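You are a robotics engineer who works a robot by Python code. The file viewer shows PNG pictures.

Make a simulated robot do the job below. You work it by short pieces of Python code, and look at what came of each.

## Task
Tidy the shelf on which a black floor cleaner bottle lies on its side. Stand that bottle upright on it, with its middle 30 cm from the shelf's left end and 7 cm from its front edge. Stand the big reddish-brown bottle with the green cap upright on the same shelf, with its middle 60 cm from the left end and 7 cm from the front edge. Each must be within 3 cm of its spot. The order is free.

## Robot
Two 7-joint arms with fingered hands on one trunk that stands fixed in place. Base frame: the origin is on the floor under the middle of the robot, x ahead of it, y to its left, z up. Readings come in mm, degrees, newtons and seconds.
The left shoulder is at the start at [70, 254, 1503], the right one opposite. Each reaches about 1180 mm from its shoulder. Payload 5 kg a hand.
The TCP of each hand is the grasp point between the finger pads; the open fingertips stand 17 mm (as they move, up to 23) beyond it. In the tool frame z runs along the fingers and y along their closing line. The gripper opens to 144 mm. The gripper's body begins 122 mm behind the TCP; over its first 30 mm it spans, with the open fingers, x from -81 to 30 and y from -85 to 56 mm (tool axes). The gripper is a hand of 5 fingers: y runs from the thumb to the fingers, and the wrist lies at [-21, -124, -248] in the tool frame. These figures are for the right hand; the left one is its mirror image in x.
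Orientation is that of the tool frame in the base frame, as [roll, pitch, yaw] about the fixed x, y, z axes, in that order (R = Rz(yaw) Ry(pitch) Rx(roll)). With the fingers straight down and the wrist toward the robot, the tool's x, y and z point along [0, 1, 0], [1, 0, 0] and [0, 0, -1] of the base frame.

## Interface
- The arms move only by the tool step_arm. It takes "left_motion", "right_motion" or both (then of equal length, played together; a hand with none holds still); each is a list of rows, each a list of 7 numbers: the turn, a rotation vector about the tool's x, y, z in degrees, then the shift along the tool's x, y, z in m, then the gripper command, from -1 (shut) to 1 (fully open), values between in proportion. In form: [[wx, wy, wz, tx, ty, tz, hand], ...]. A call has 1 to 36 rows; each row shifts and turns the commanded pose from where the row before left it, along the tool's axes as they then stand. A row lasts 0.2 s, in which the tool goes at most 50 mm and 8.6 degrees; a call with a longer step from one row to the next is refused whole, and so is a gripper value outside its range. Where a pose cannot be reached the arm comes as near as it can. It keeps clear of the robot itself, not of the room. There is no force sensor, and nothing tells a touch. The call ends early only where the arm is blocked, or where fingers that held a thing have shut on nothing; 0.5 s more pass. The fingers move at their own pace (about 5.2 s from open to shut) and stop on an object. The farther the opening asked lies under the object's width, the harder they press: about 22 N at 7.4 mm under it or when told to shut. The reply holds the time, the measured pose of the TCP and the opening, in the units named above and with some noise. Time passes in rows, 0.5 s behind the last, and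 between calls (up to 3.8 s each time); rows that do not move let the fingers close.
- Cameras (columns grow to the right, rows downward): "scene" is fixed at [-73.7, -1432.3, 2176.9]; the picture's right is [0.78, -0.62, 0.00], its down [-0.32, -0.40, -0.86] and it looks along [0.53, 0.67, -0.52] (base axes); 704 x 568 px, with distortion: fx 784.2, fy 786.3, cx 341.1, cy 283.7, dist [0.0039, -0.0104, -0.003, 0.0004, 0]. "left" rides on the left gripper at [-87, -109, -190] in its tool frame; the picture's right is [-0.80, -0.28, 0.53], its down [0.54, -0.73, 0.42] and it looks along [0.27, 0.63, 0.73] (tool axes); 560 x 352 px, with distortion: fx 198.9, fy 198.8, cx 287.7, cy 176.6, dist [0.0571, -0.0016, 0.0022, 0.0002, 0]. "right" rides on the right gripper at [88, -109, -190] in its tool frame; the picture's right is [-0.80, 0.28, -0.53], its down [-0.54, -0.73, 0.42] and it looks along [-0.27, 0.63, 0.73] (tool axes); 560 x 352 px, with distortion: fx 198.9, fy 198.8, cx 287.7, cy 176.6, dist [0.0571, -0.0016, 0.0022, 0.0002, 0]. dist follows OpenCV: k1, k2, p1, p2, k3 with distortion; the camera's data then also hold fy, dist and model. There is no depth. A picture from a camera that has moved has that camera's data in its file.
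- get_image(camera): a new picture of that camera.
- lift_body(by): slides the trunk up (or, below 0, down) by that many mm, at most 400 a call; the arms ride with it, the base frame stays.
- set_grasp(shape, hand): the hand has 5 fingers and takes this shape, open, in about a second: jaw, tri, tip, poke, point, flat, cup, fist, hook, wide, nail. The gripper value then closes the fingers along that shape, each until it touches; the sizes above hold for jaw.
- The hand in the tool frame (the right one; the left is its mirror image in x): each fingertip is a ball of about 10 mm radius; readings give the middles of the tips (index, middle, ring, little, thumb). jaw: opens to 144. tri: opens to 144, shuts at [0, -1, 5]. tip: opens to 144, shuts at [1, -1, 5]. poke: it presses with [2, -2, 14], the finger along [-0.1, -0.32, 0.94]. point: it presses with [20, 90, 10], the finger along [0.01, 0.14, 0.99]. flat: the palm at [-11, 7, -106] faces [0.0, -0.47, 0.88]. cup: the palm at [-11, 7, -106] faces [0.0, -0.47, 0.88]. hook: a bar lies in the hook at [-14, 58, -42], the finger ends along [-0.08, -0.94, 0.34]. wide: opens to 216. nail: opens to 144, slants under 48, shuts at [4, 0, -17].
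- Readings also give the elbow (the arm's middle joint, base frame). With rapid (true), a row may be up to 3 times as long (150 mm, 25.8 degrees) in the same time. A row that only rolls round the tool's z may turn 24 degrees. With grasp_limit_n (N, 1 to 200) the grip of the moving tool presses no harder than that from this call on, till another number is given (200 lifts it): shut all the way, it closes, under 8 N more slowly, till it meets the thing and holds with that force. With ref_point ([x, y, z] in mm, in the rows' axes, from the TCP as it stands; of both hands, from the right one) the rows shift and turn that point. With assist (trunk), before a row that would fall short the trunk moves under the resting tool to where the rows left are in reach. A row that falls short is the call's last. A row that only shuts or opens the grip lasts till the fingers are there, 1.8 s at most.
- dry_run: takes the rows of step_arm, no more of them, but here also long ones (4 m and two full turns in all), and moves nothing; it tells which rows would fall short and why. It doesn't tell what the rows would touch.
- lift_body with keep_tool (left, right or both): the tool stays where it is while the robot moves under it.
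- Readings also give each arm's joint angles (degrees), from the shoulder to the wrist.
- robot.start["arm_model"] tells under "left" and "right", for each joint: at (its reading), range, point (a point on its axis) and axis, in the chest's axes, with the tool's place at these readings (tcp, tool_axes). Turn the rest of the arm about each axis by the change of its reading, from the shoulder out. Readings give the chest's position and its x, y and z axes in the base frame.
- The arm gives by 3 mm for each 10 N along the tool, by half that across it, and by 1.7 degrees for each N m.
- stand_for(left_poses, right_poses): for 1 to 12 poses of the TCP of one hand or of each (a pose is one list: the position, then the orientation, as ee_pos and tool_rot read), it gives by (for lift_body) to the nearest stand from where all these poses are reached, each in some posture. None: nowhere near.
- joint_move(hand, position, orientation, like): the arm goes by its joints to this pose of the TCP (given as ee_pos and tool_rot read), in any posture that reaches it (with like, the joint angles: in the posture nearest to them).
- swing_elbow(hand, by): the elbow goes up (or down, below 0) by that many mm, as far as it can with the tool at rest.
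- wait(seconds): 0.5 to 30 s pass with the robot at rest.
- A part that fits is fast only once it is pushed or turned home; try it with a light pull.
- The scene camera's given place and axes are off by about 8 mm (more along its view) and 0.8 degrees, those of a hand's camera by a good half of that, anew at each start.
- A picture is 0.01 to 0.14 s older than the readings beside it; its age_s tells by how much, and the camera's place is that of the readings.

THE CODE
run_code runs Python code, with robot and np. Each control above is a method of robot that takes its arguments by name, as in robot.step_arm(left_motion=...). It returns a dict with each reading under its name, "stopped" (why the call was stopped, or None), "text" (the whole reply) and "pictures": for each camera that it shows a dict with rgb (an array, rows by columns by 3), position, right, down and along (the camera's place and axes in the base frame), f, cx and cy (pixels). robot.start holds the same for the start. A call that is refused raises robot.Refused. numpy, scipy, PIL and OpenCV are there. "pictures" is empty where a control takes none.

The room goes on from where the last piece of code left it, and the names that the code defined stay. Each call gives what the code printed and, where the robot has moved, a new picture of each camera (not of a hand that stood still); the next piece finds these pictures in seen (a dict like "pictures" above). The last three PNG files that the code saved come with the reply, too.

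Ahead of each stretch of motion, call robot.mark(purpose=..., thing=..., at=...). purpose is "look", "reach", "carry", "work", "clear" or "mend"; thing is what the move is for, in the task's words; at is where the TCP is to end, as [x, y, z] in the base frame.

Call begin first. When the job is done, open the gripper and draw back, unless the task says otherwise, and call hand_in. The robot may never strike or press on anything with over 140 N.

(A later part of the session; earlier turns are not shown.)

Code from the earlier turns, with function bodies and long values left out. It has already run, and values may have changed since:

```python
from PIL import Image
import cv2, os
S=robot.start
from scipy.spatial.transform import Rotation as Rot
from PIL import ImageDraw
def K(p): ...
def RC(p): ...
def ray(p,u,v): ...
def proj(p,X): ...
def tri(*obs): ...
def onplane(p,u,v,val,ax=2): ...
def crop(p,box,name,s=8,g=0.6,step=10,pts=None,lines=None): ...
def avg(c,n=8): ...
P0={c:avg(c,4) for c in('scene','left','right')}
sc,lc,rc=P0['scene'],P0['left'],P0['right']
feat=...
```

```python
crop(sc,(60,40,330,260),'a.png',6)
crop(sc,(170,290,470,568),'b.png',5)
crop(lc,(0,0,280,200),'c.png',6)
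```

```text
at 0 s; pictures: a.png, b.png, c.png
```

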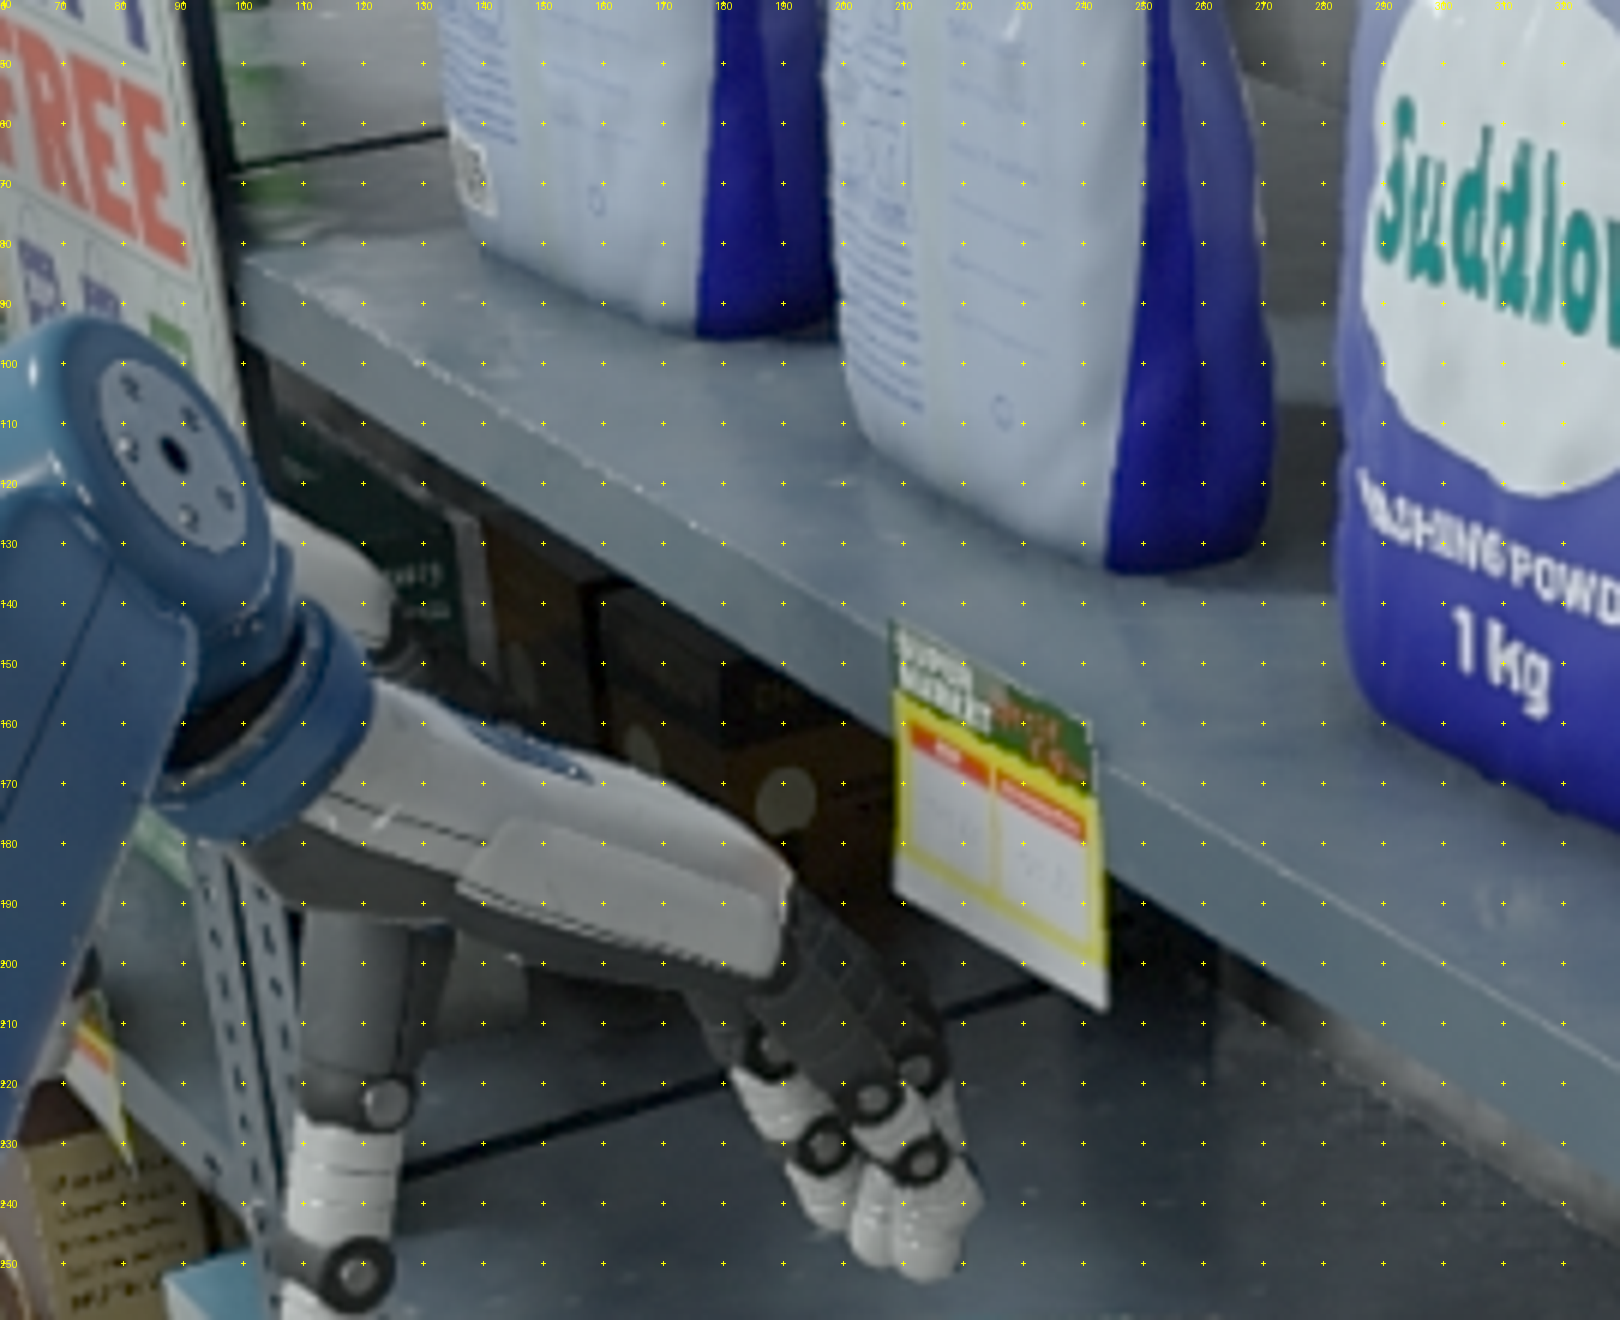

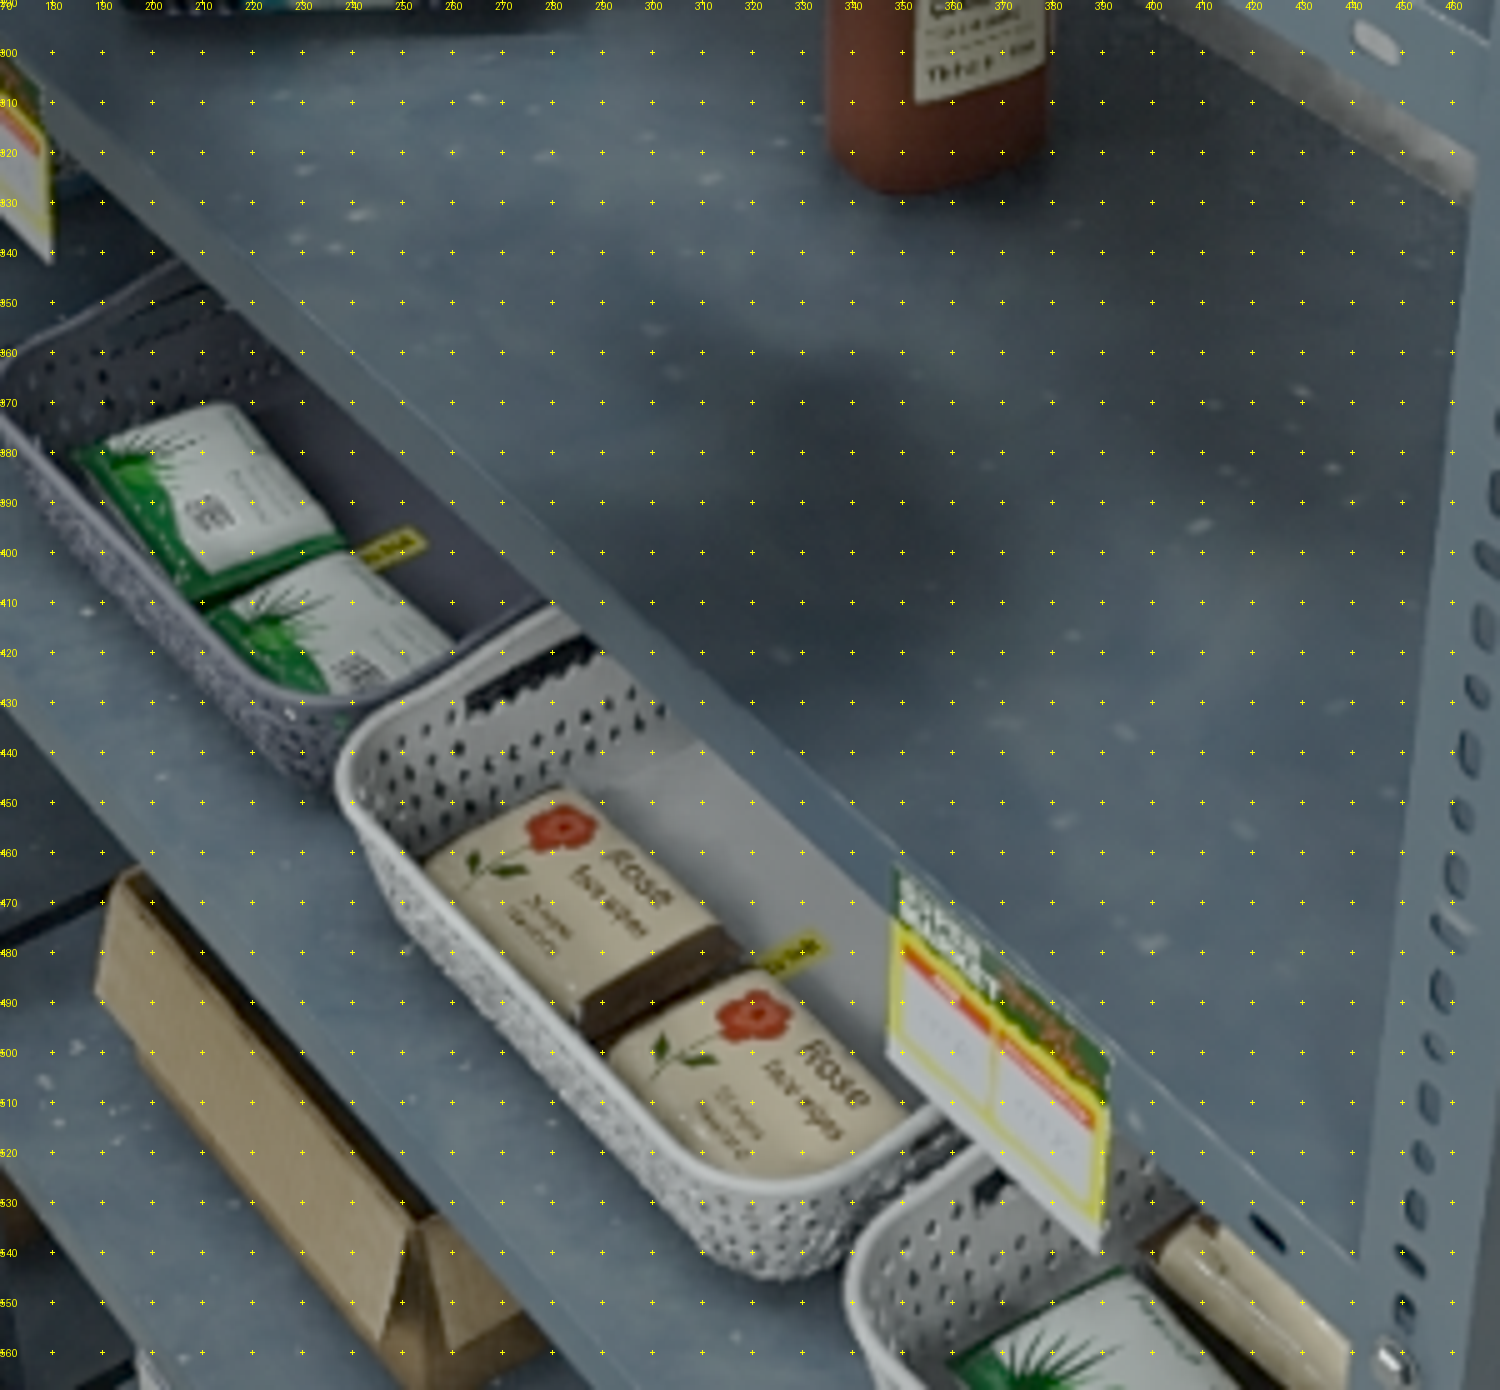

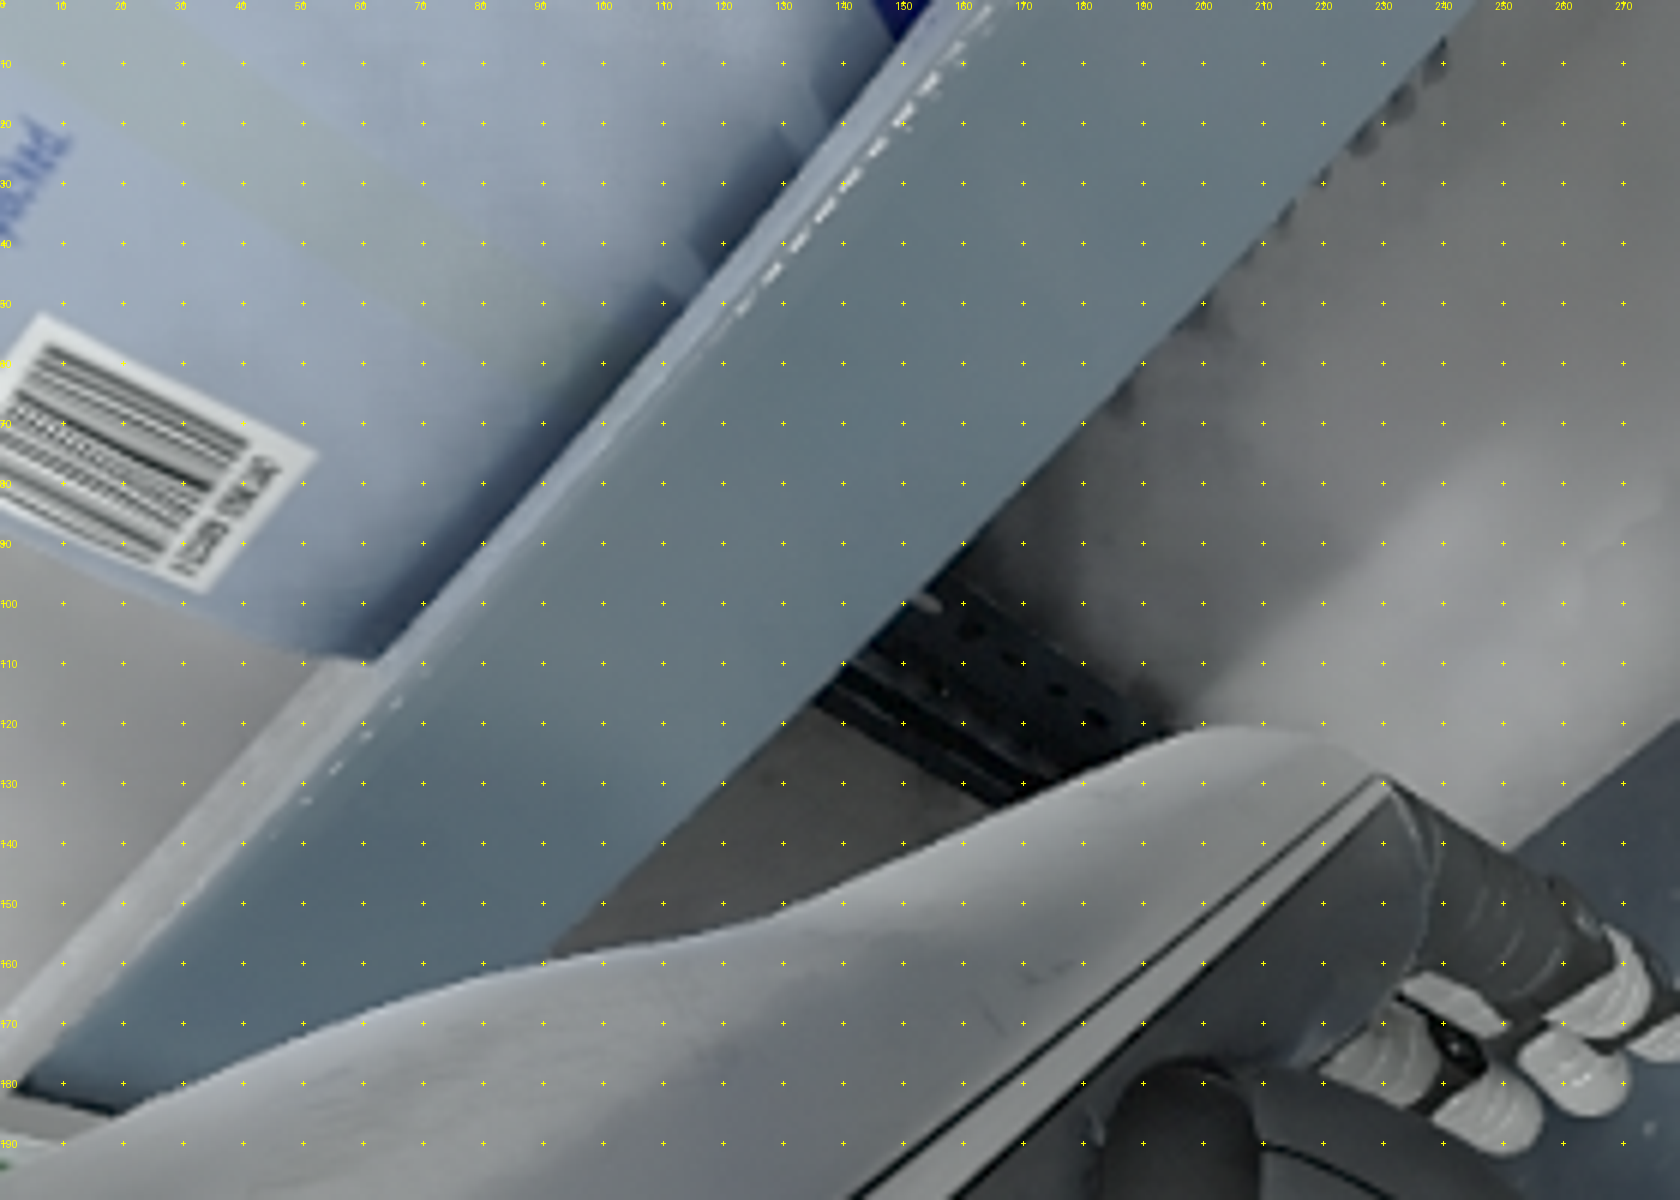

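```python
crop(rc,(0,90,300,352),'d.png',5)
crop(rc,(230,200,500,352),'e.png',6)
crop(lc,(300,0,560,300),'f.png',5)
```

```text
at 0 s; pictures: d.png, e.png, f.png
```

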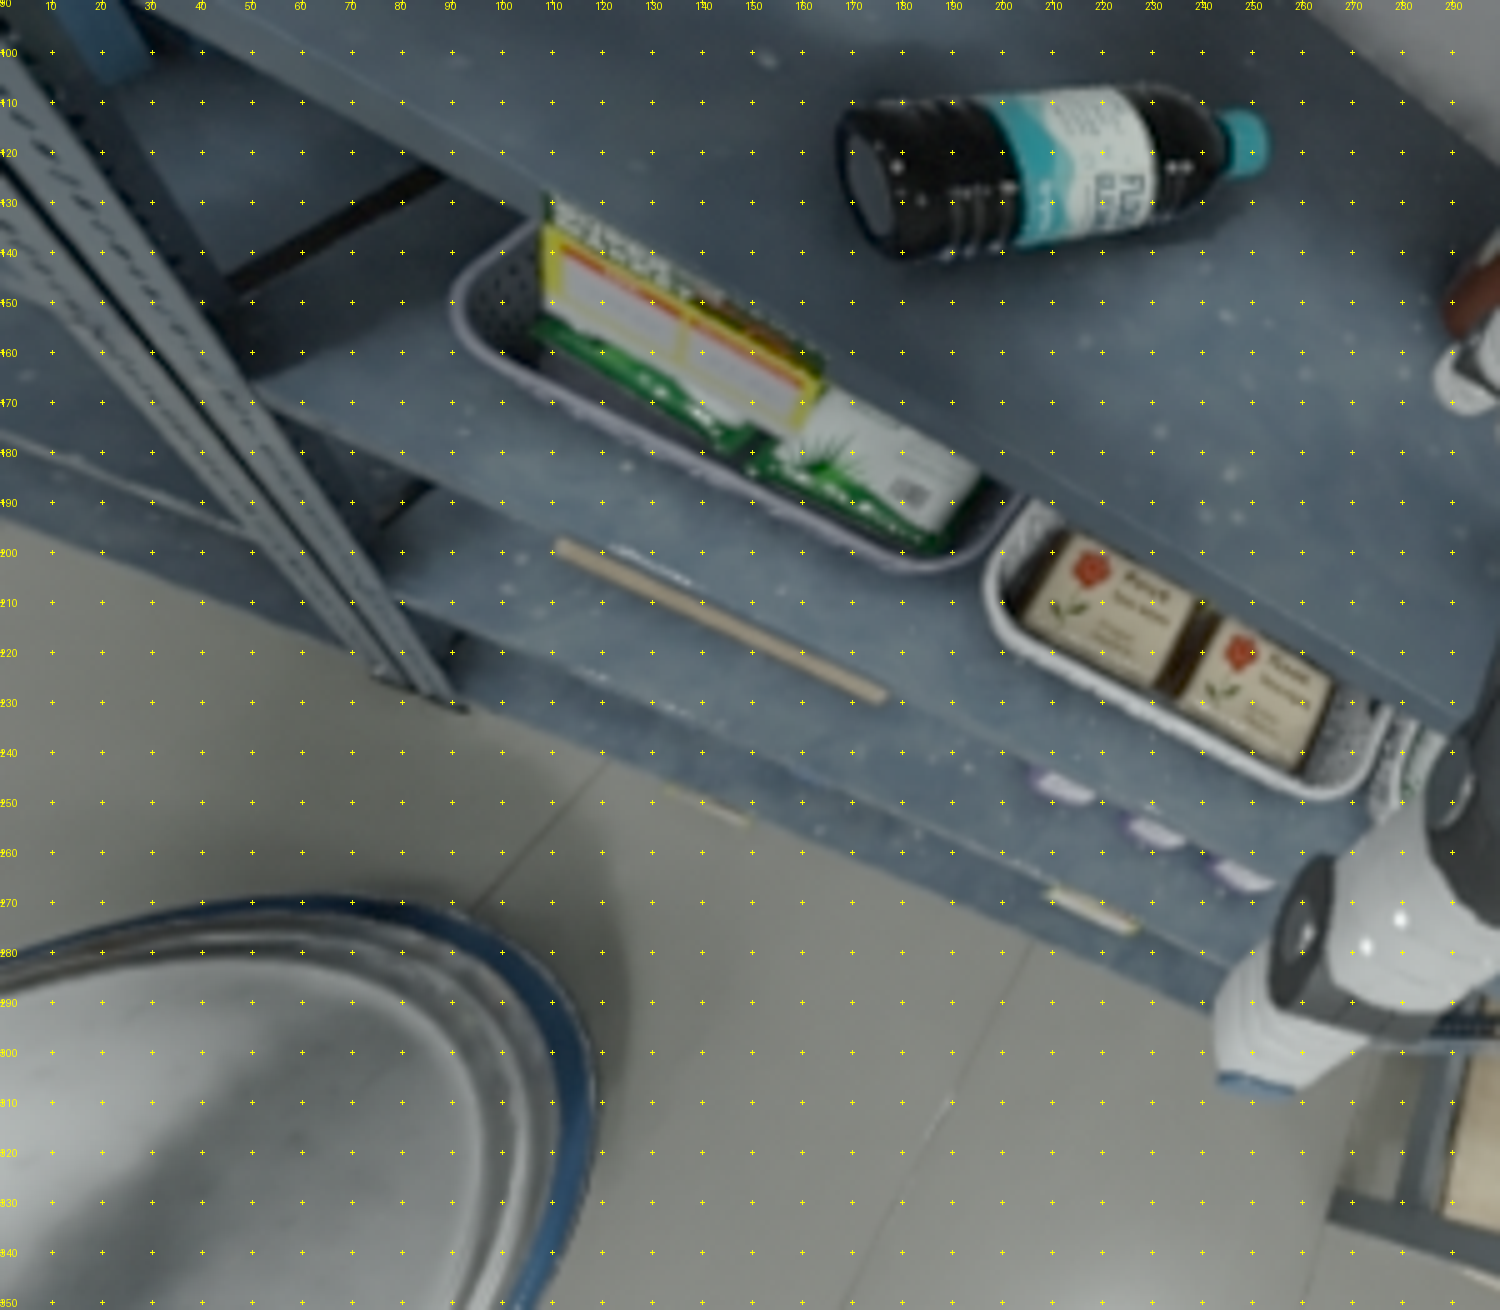

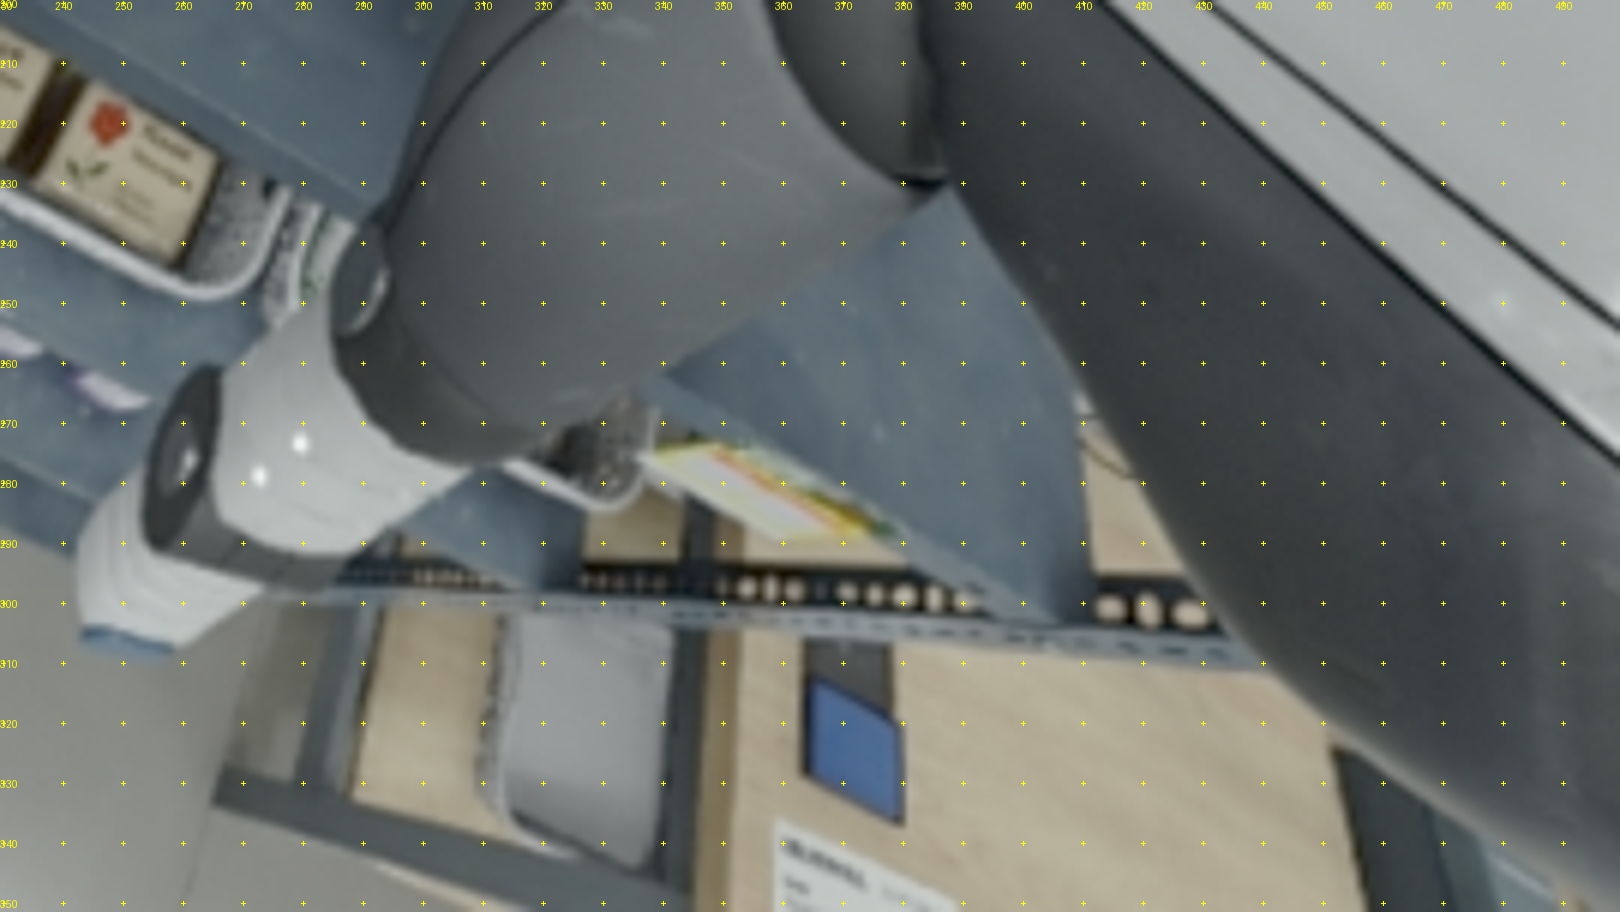

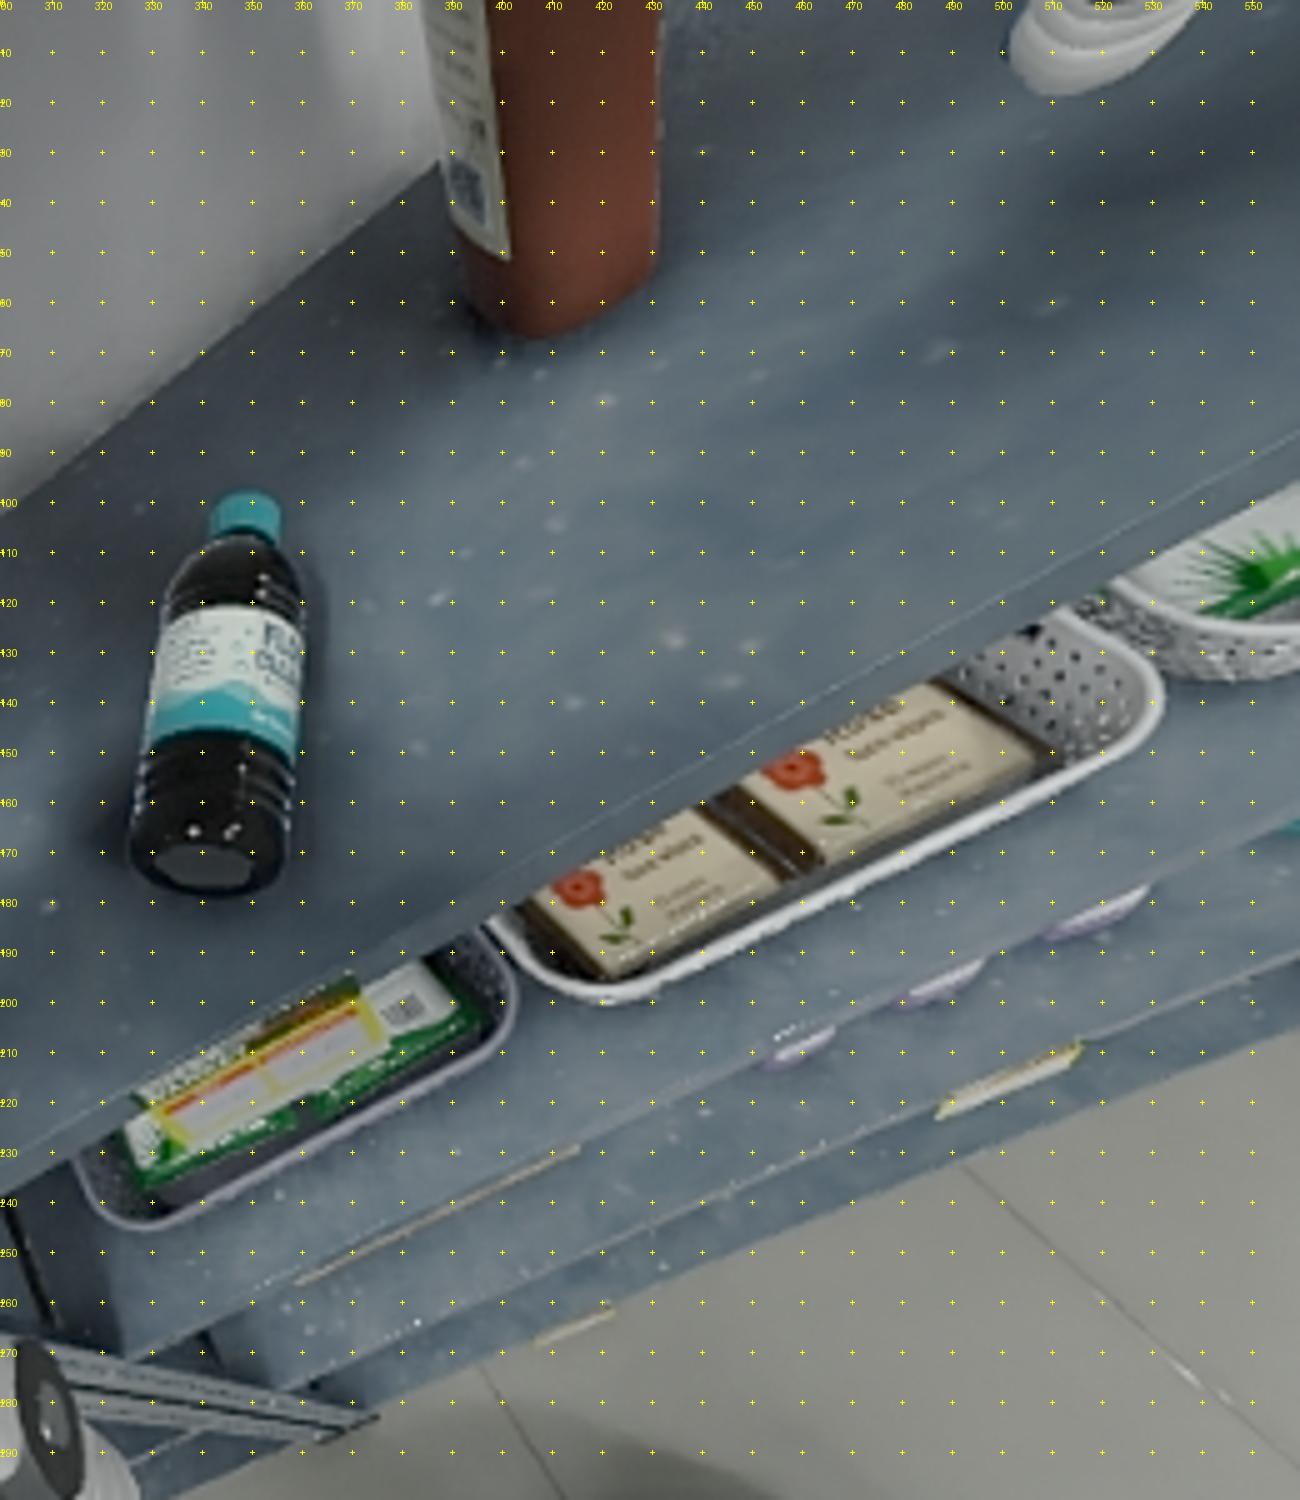

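```python
from scipy.optimize import least_squares
def RT(rot): return Rot.from_euler('xyz',rot,degrees=True).as_matrix()
def corr(p,e):
    q=dict(p);R=RC(p);U,_,Vt=np.linalg.svd(R);R=U@Vt
    R2=R@Rot.from_rotvec(np.radians(e[3:6])).as_matrix()
    q['position']=np.array(p['position'])+R@e[:3];q['right'],q['down'],q['along']=R2.T;return q
views={'s':('scene',sc),'l':('left',lc),'r':('right',rc)}
pts={
's1':(1,dict(s=(241,332.5),l=(434.5,127.3),r=(245.5,184))),
's2':(1,dict(s=(236,339),l=(449.7,128.5),r=(247,193))),
's3':(1,dict(s=(229,337),l=(445.5,135.7),r=(240.5,192.7))),
's4':(1,dict(s=(230,323.5),l=(414,140),r=(231.5,175.7))),
's5':(1,dict(s=(265,309),l=(387,119),r=(244.5,152.5))),
's6':(1,dict(s=(311.5,325),l=(420.3,79.5),r=(280.3,164))),
's7':(1,dict(r=(152.5,101),l=(309.5,180.5))),
'rose1':(0,dict(s=(282,455),l=(415,177),r=(217.7,203.3))),
'rose2':(0,dict(s=(320.5,492.5),l=(458.3,153.3),r=(247.5,220))),
'utTL':(0,dict(s=(208,142.7),r=(426,62.5))),
'utTR':(0,dict(s=(241.5,159.5),r=(495.5,132))),
'cap':(0,dict(s=(282.7,273.8),r=(248,118),l=(348.7,103.5))),
'base':(0,dict(s=(192.5,276.5),r=(173,126.3),l=(340,172.6))),
'tagTL':(0,dict(s=(154,283.5),r=(108,127.5),l=(325.5,218.5))),
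'tagTR':(0,dict(s=(178.3,307.5),r=(164.5,161),l=(370.5,194.5))),
'tag2TL':(0,dict(s=(348.5,463),r=(348.5,270.5))),
'tag2TR':(0,dict(s=(391.5,500.5),r=(379.5,287.7))),
'foot':(2,dict(l=(375,283),r=(93,231.5))),
}
# lines in the shelf frame: (axis, names of the two fixed coordinates)
lines={
('y','xf','z0'):dict(s=[(140,270.5),(240,363),(280,399.5),(340,451),(410,514),(440,541)],r=[(16,74),(50,93.5),(90,117),(200,180.5),(260,214.5)],l=[(300,229.5),(440,153),(500,120),(555,88)]),
('y','xb','z0'):dict(s=[(321,242),(402,293),(520,368.5),(600,418.5)],r=[(180,24),(220,57),(260,91)],l=[(252,140.5),(300,101.5),(340,70),(385,33)]),
('y','xf','z1'):dict(s=[(129,100),(175,126.7),(270,182.5),(360,235.5),(405,262),(460,294.5)],l=[(164,1),(137,35),(122.5,51),(55,127.5)],r=[(399.5,51),(406.5,59)]),
('y','xf','z1b'):dict(s=[(140,121.5),(200,158),(270,201),(340,244.5),(400,280.5)],l=[(220,26.5),(180,70),(140,110),(100,149)],r=[(350,56),(370,77),(383,90)]),
('x','yr','z0'):dict(s=[(490,543),(560,494),(620,452.5)],r=[(409.3,270),(411.5,292)]),
('x','yr','z1'):dict(s=[(525,299.5),(600,264),(675,228.3)]),
('x','yl','z0'):dict(s=[(130,235.3),(150,229.7),(178,222),(225,207.3)],r=[(2,12),(30,8),(60,3.7)]),
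}
known=[]
def tips(st,h):
    return np.array(st[h+'_ee_pos'])+np.array(st[h+'_fingertips'])@RT(st[h+'_tool_rot']).T
TR,TL=tips(S,'right'),tips(S,'left')
for n,p in(('s',sc),('r',rc),('l',lc)): print(n,proj(p,TR).round(1).tolist(),proj(p,TL).round(1).tolist())
known=[('s',TR[1],(213.5,247),1.5),('s',TR[2],(206.5,245),1.5),('s',TR[4],(114,269),2),('r',TL[0],(112,30),2),('l',TR[0],(511,9),3),
('r',TR[0],(293,166),1.5),('r',TR[1],(305.5,175),1.5),('l',TL[0],(277.5,170),1.5),('l',TL[1],(264.3,179),1.5)]
G0=dict(psi=0,xf=505,xb=900,yl=170,yr=-860,z0=1295,z1=1700,z1b=1665)
def solve():
    gk=list(G0);pk=list(pts)
    x0=np.r_[np.zeros(18),[G0[k] for k in gk],np.concatenate([tri(*[(views[v][1],*uv) for v,uv in pts[k][1].items()])[0] for k in pk])]
    def unpack(x):
        E=dict(scene=x[:6],left=x[6:12],right=x[12:18]);G=dict(zip(gk,x[18:18+len(gk)]));X=dict(zip(pk,x[18+len(gk):].reshape(-1,3)));return E,G,X
    def res(x,lab=None):
        E,G,X=unpack(x);C={v:corr(p,E[c]) for v,(c,p) in views.items()};r=[]
        def add(n,a):
            a=np.atleast_1d(a);r.extend(a)
            if lab is not None: lab.append((n,a))
        add('ps',E['scene']/[6,6,10,.6,.6,.6]);add('pl',E['left']/[3.5,3.5,5,.35,.35,.35]);add('pr',E['right']/[3.5,3.5,5,.35,.35,.35])
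        for k,(t,o) in pts.items():
            for v,uv in o.items(): add(k+v,(proj(C[v],X[k])[0]-uv)/.6)
            if t==1: add(k+'z',(X[k][2]-G['z0'])/.5)
            if t==2: add(k+'z',(X[k][2])/5)
        Rs=Rot.from_euler('z',G['psi'],degrees=True).as_matrix()
        for (ax,a,b),o in lines.items():
            A,D=(np.array([G[a],0,G[b]]),np.array([0,1,0.])) if ax=='y' else (np.array([0,G[a],G[b]]),np.array([1,0,0.]))
            A,D=Rs@A,Rs@D
            for v,uvs in o.items():
                n=np.cross(A-C[v]['position'],D);n/=np.linalg.norm(n)
                add(a+b+v,[ray(C[v],*uv)[1]@n*C[v]['f']/.8 for uv in uvs])
        for v,Xk,uv,s in known: add('k'+v,(proj(C[v],Xk)[0]-uv)/s)
        return np.array(r)
    so=least_squares(res,x0,loss='soft_l1',f_scale=2,x_scale='jac');lab=[];res(so.x,lab)
    sd=np.sqrt(np.diag(np.linalg.inv(so.jac.T@so.jac)))
    E,G,X=unpack(so.x);_,Gs,_=unpack(sd)
    for k in E: print(k,np.round(E[k],2).tolist())
    print({k:(round(G[k],1),round(Gs[k],1)) for k in G})
    for n,a in lab:
        if abs(a).max()>2: print('big',n,a)
    return E,G,X
E,G,X=solve()
for k in X: print(k,X[k])
```

```text
s [[187.8, 236.4], [195.3, 242.1], [202.4, 244.7], [205.9, 235.9], [100.0, 267.0]] [[135.2, 193.4], [130.0, 189.7], [125.1, 183.1], [117.2, 167.9], [52.5, 213.1]]
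r [[296.5, 167.9], [309.7, 177.3], [324.0, 184.2], [348.3, 186.9], [258.5, 302.1]] [[110.7, 31.9], [85.7, 14.4], [59.5, -10.3], [16.1, -65.4], [-153.1, 83.5]]
l [[536.3, -6.8], [577.5, -35.4], [627.0, -76.5], [734.1, -188.9], [1357.6, 35.9]] [[280.9, 167.6], [267.6, 177.3], [253.0, 183.4], [229.1, 185.6], [319.4, 301.2]]
scene [-7.28, 0.71, -2.0, 0.45, -0.56, -0.89]
left [3.79, -1.14, -8.08, 0.13, 0.2, 0.1]
right [4.24, 3.24, -6.58, -0.15, 0.41, -0.57]
{'psi': (np.float64(0.2), np.float64(0.2)), 'xf': (np.float64(489.7), np.float64(2.2)), 'xb': (np.float64(887.4), np.float64(4.3)), 'yl': (np.float64(193.0), np.float64(4.3)), 'yr': (np.float64(-965.9), np.float64(4.5)), 'z0': (np.float64(1315.0), np.float64(2.5)), 'z1': (np.float64(1713.2), np.float64(1.3)), 'z1b': (np.float64(1684.2), np.float64(1.3))}
big xfz0s [-0.2 -1.8 -2.   0.6  0.9  1. ]
big xfz0l [ 2.6 -0.6 -0.6  0.7]
big ks [-3.5 -0.7]
big ks [5.9 2.4]
s1 [ 541.2 -313.3 1315. ]
s2 [ 522.1 -326.7 1315. ]
s3 [ 514. -313. 1315.]
s4 [ 540.3 -273.2 1315. ]
s5 [ 624.4 -269.3 1314.9]
s6 [ 666.2 -373.6 1314.9]
s7 [ 597.1  -42.3 1315. ]
rose1 [ 626.4 -308.1  944.4]
rose2 [ 628.  -452.4  944.5]
utTL [ 491.  -337.3 1720.4]
utTR [ 491.9 -440.2 1723.7]
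cap [ 700.  -225.2 1352.6]
base [ 544.7 -118.6 1349.7]
tagTL [ 489.9  -36.4 1311.1]
tagTR [ 490.6 -143.9 1304.4]
tag2TL [ 499.7 -705.3 1294.1]
tag2TR [ 494.5 -816.7 1307.6]
foot [490.6 161.7  -0.1]
at 0 s; pictures: none, as the robot has not moved
```

```python
known=[('s',TR[0],(198,238.5),1.5),('s',TR[1],(206.5,244.5),1.5),('s',TR[2],(213.5,247),1.5),('s',TR[3],(217.5,238),1.5),('s',TR[4],(113.5,269),2),('r',TL[0],(111,29),3),('l',TR[0],(518,4),10),
('r',TR[0],(293,166),1.5),('r',TR[1],(306,175),1.5),('l',TL[0],(277.5,170),1.5),('l',TL[1],(264.3,179),1.5)]
del pts['tag2TL'],pts['tag2TR']
E,G,X=solve()
for k in X: print(k,X[k])
C={v:corr(p,E[c]) for v,(c,p) in views.items()}
def shelf_lines(G):
    Rs=Rot.from_euler('z',G['psi'],degrees=True).as_matrix();L=[]
    for z in(G['z0'],G['z1'],G['z1b']):
        c=[Rs@np.array([G[a],G[b],z]) for a,b in(('xf','yl'),('xf','yr'),('xb','yr'),('xb','yl'))]
        L+=[(c[i],c[(i+1)%4]) for i in range(4)]
    for a,b in(('xf','yl'),('xf','yr'),('xb','yr'),('xb','yl')): L.append((Rs@np.array([G[a],G[b],0]),Rs@np.array([G[a],G[b],2000])))
    return L
allt=np.r_[TR,TL]
crop(C['s'],(0,0,704,568),'a.png',2,step=1000,lines=shelf_lines(G),pts=allt)
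crop(C['r'],(0,0,560,352),'b.png',3,step=1000,lines=shelf_lines(G),pts=allt)
crop(C['l'],(0,0,560,352),'c.png',3,step=1000,lines=shelf_lines(G),pts=allt)
```

```text
scene [-5.81, 2.63, -2.35, 0.43, -0.48, -0.84]
left [3.02, -1.27, -2.68, 0.13, 0.24, 0.16]
right [2.99, 2.15, -2.54, -0.14, 0.35, -0.5]
{'psi': (np.float64(0.1), np.float64(0.2)), 'xf': (np.float64(494.1), np.float64(1.9)), 'xb': (np.float64(893.4), np.float64(3.6)), 'yl': (np.float64(196.9), np.float64(4.4)), 'yr': (np.float64(-966.5), np.float64(3.8)), 'z0': (np.float64(1309.7), np.float64(2.0)), 'z1': (np.float64(1709.6), np.float64(1.3)), 'z1b': (np.float64(1680.6), np.float64(1.3))}
big xfz0l [ 2.6 -0.6 -0.5  0.8]
s1 [ 545.5 -312.3 1309.7]
s2 [ 526.3 -325.7 1309.7]
s3 [ 518.1 -311.9 1309.7]
s4 [ 544.6 -272.  1309.7]
s5 [ 629.  -268.2 1309.6]
s6 [ 670.8 -373.  1309.6]
s7 [ 601.9  -40.2 1309.7]
rose1 [ 630.9 -307.   937.5]
rose2 [ 632.3 -451.9  937.6]
utTL [ 494.6 -337.1 1717. ]
utTR [ 495.3 -440.2 1720.3]
cap [ 705.  -224.1 1347.4]
base [ 549.2 -116.9 1344.5]
tagTL [ 494.3  -34.1 1305.7]
tagTR [ 494.8 -142.2 1299.1]
foot [493.1 163.7  -0.1]
at 0 s; pictures: a.png, b.png, c.png
```

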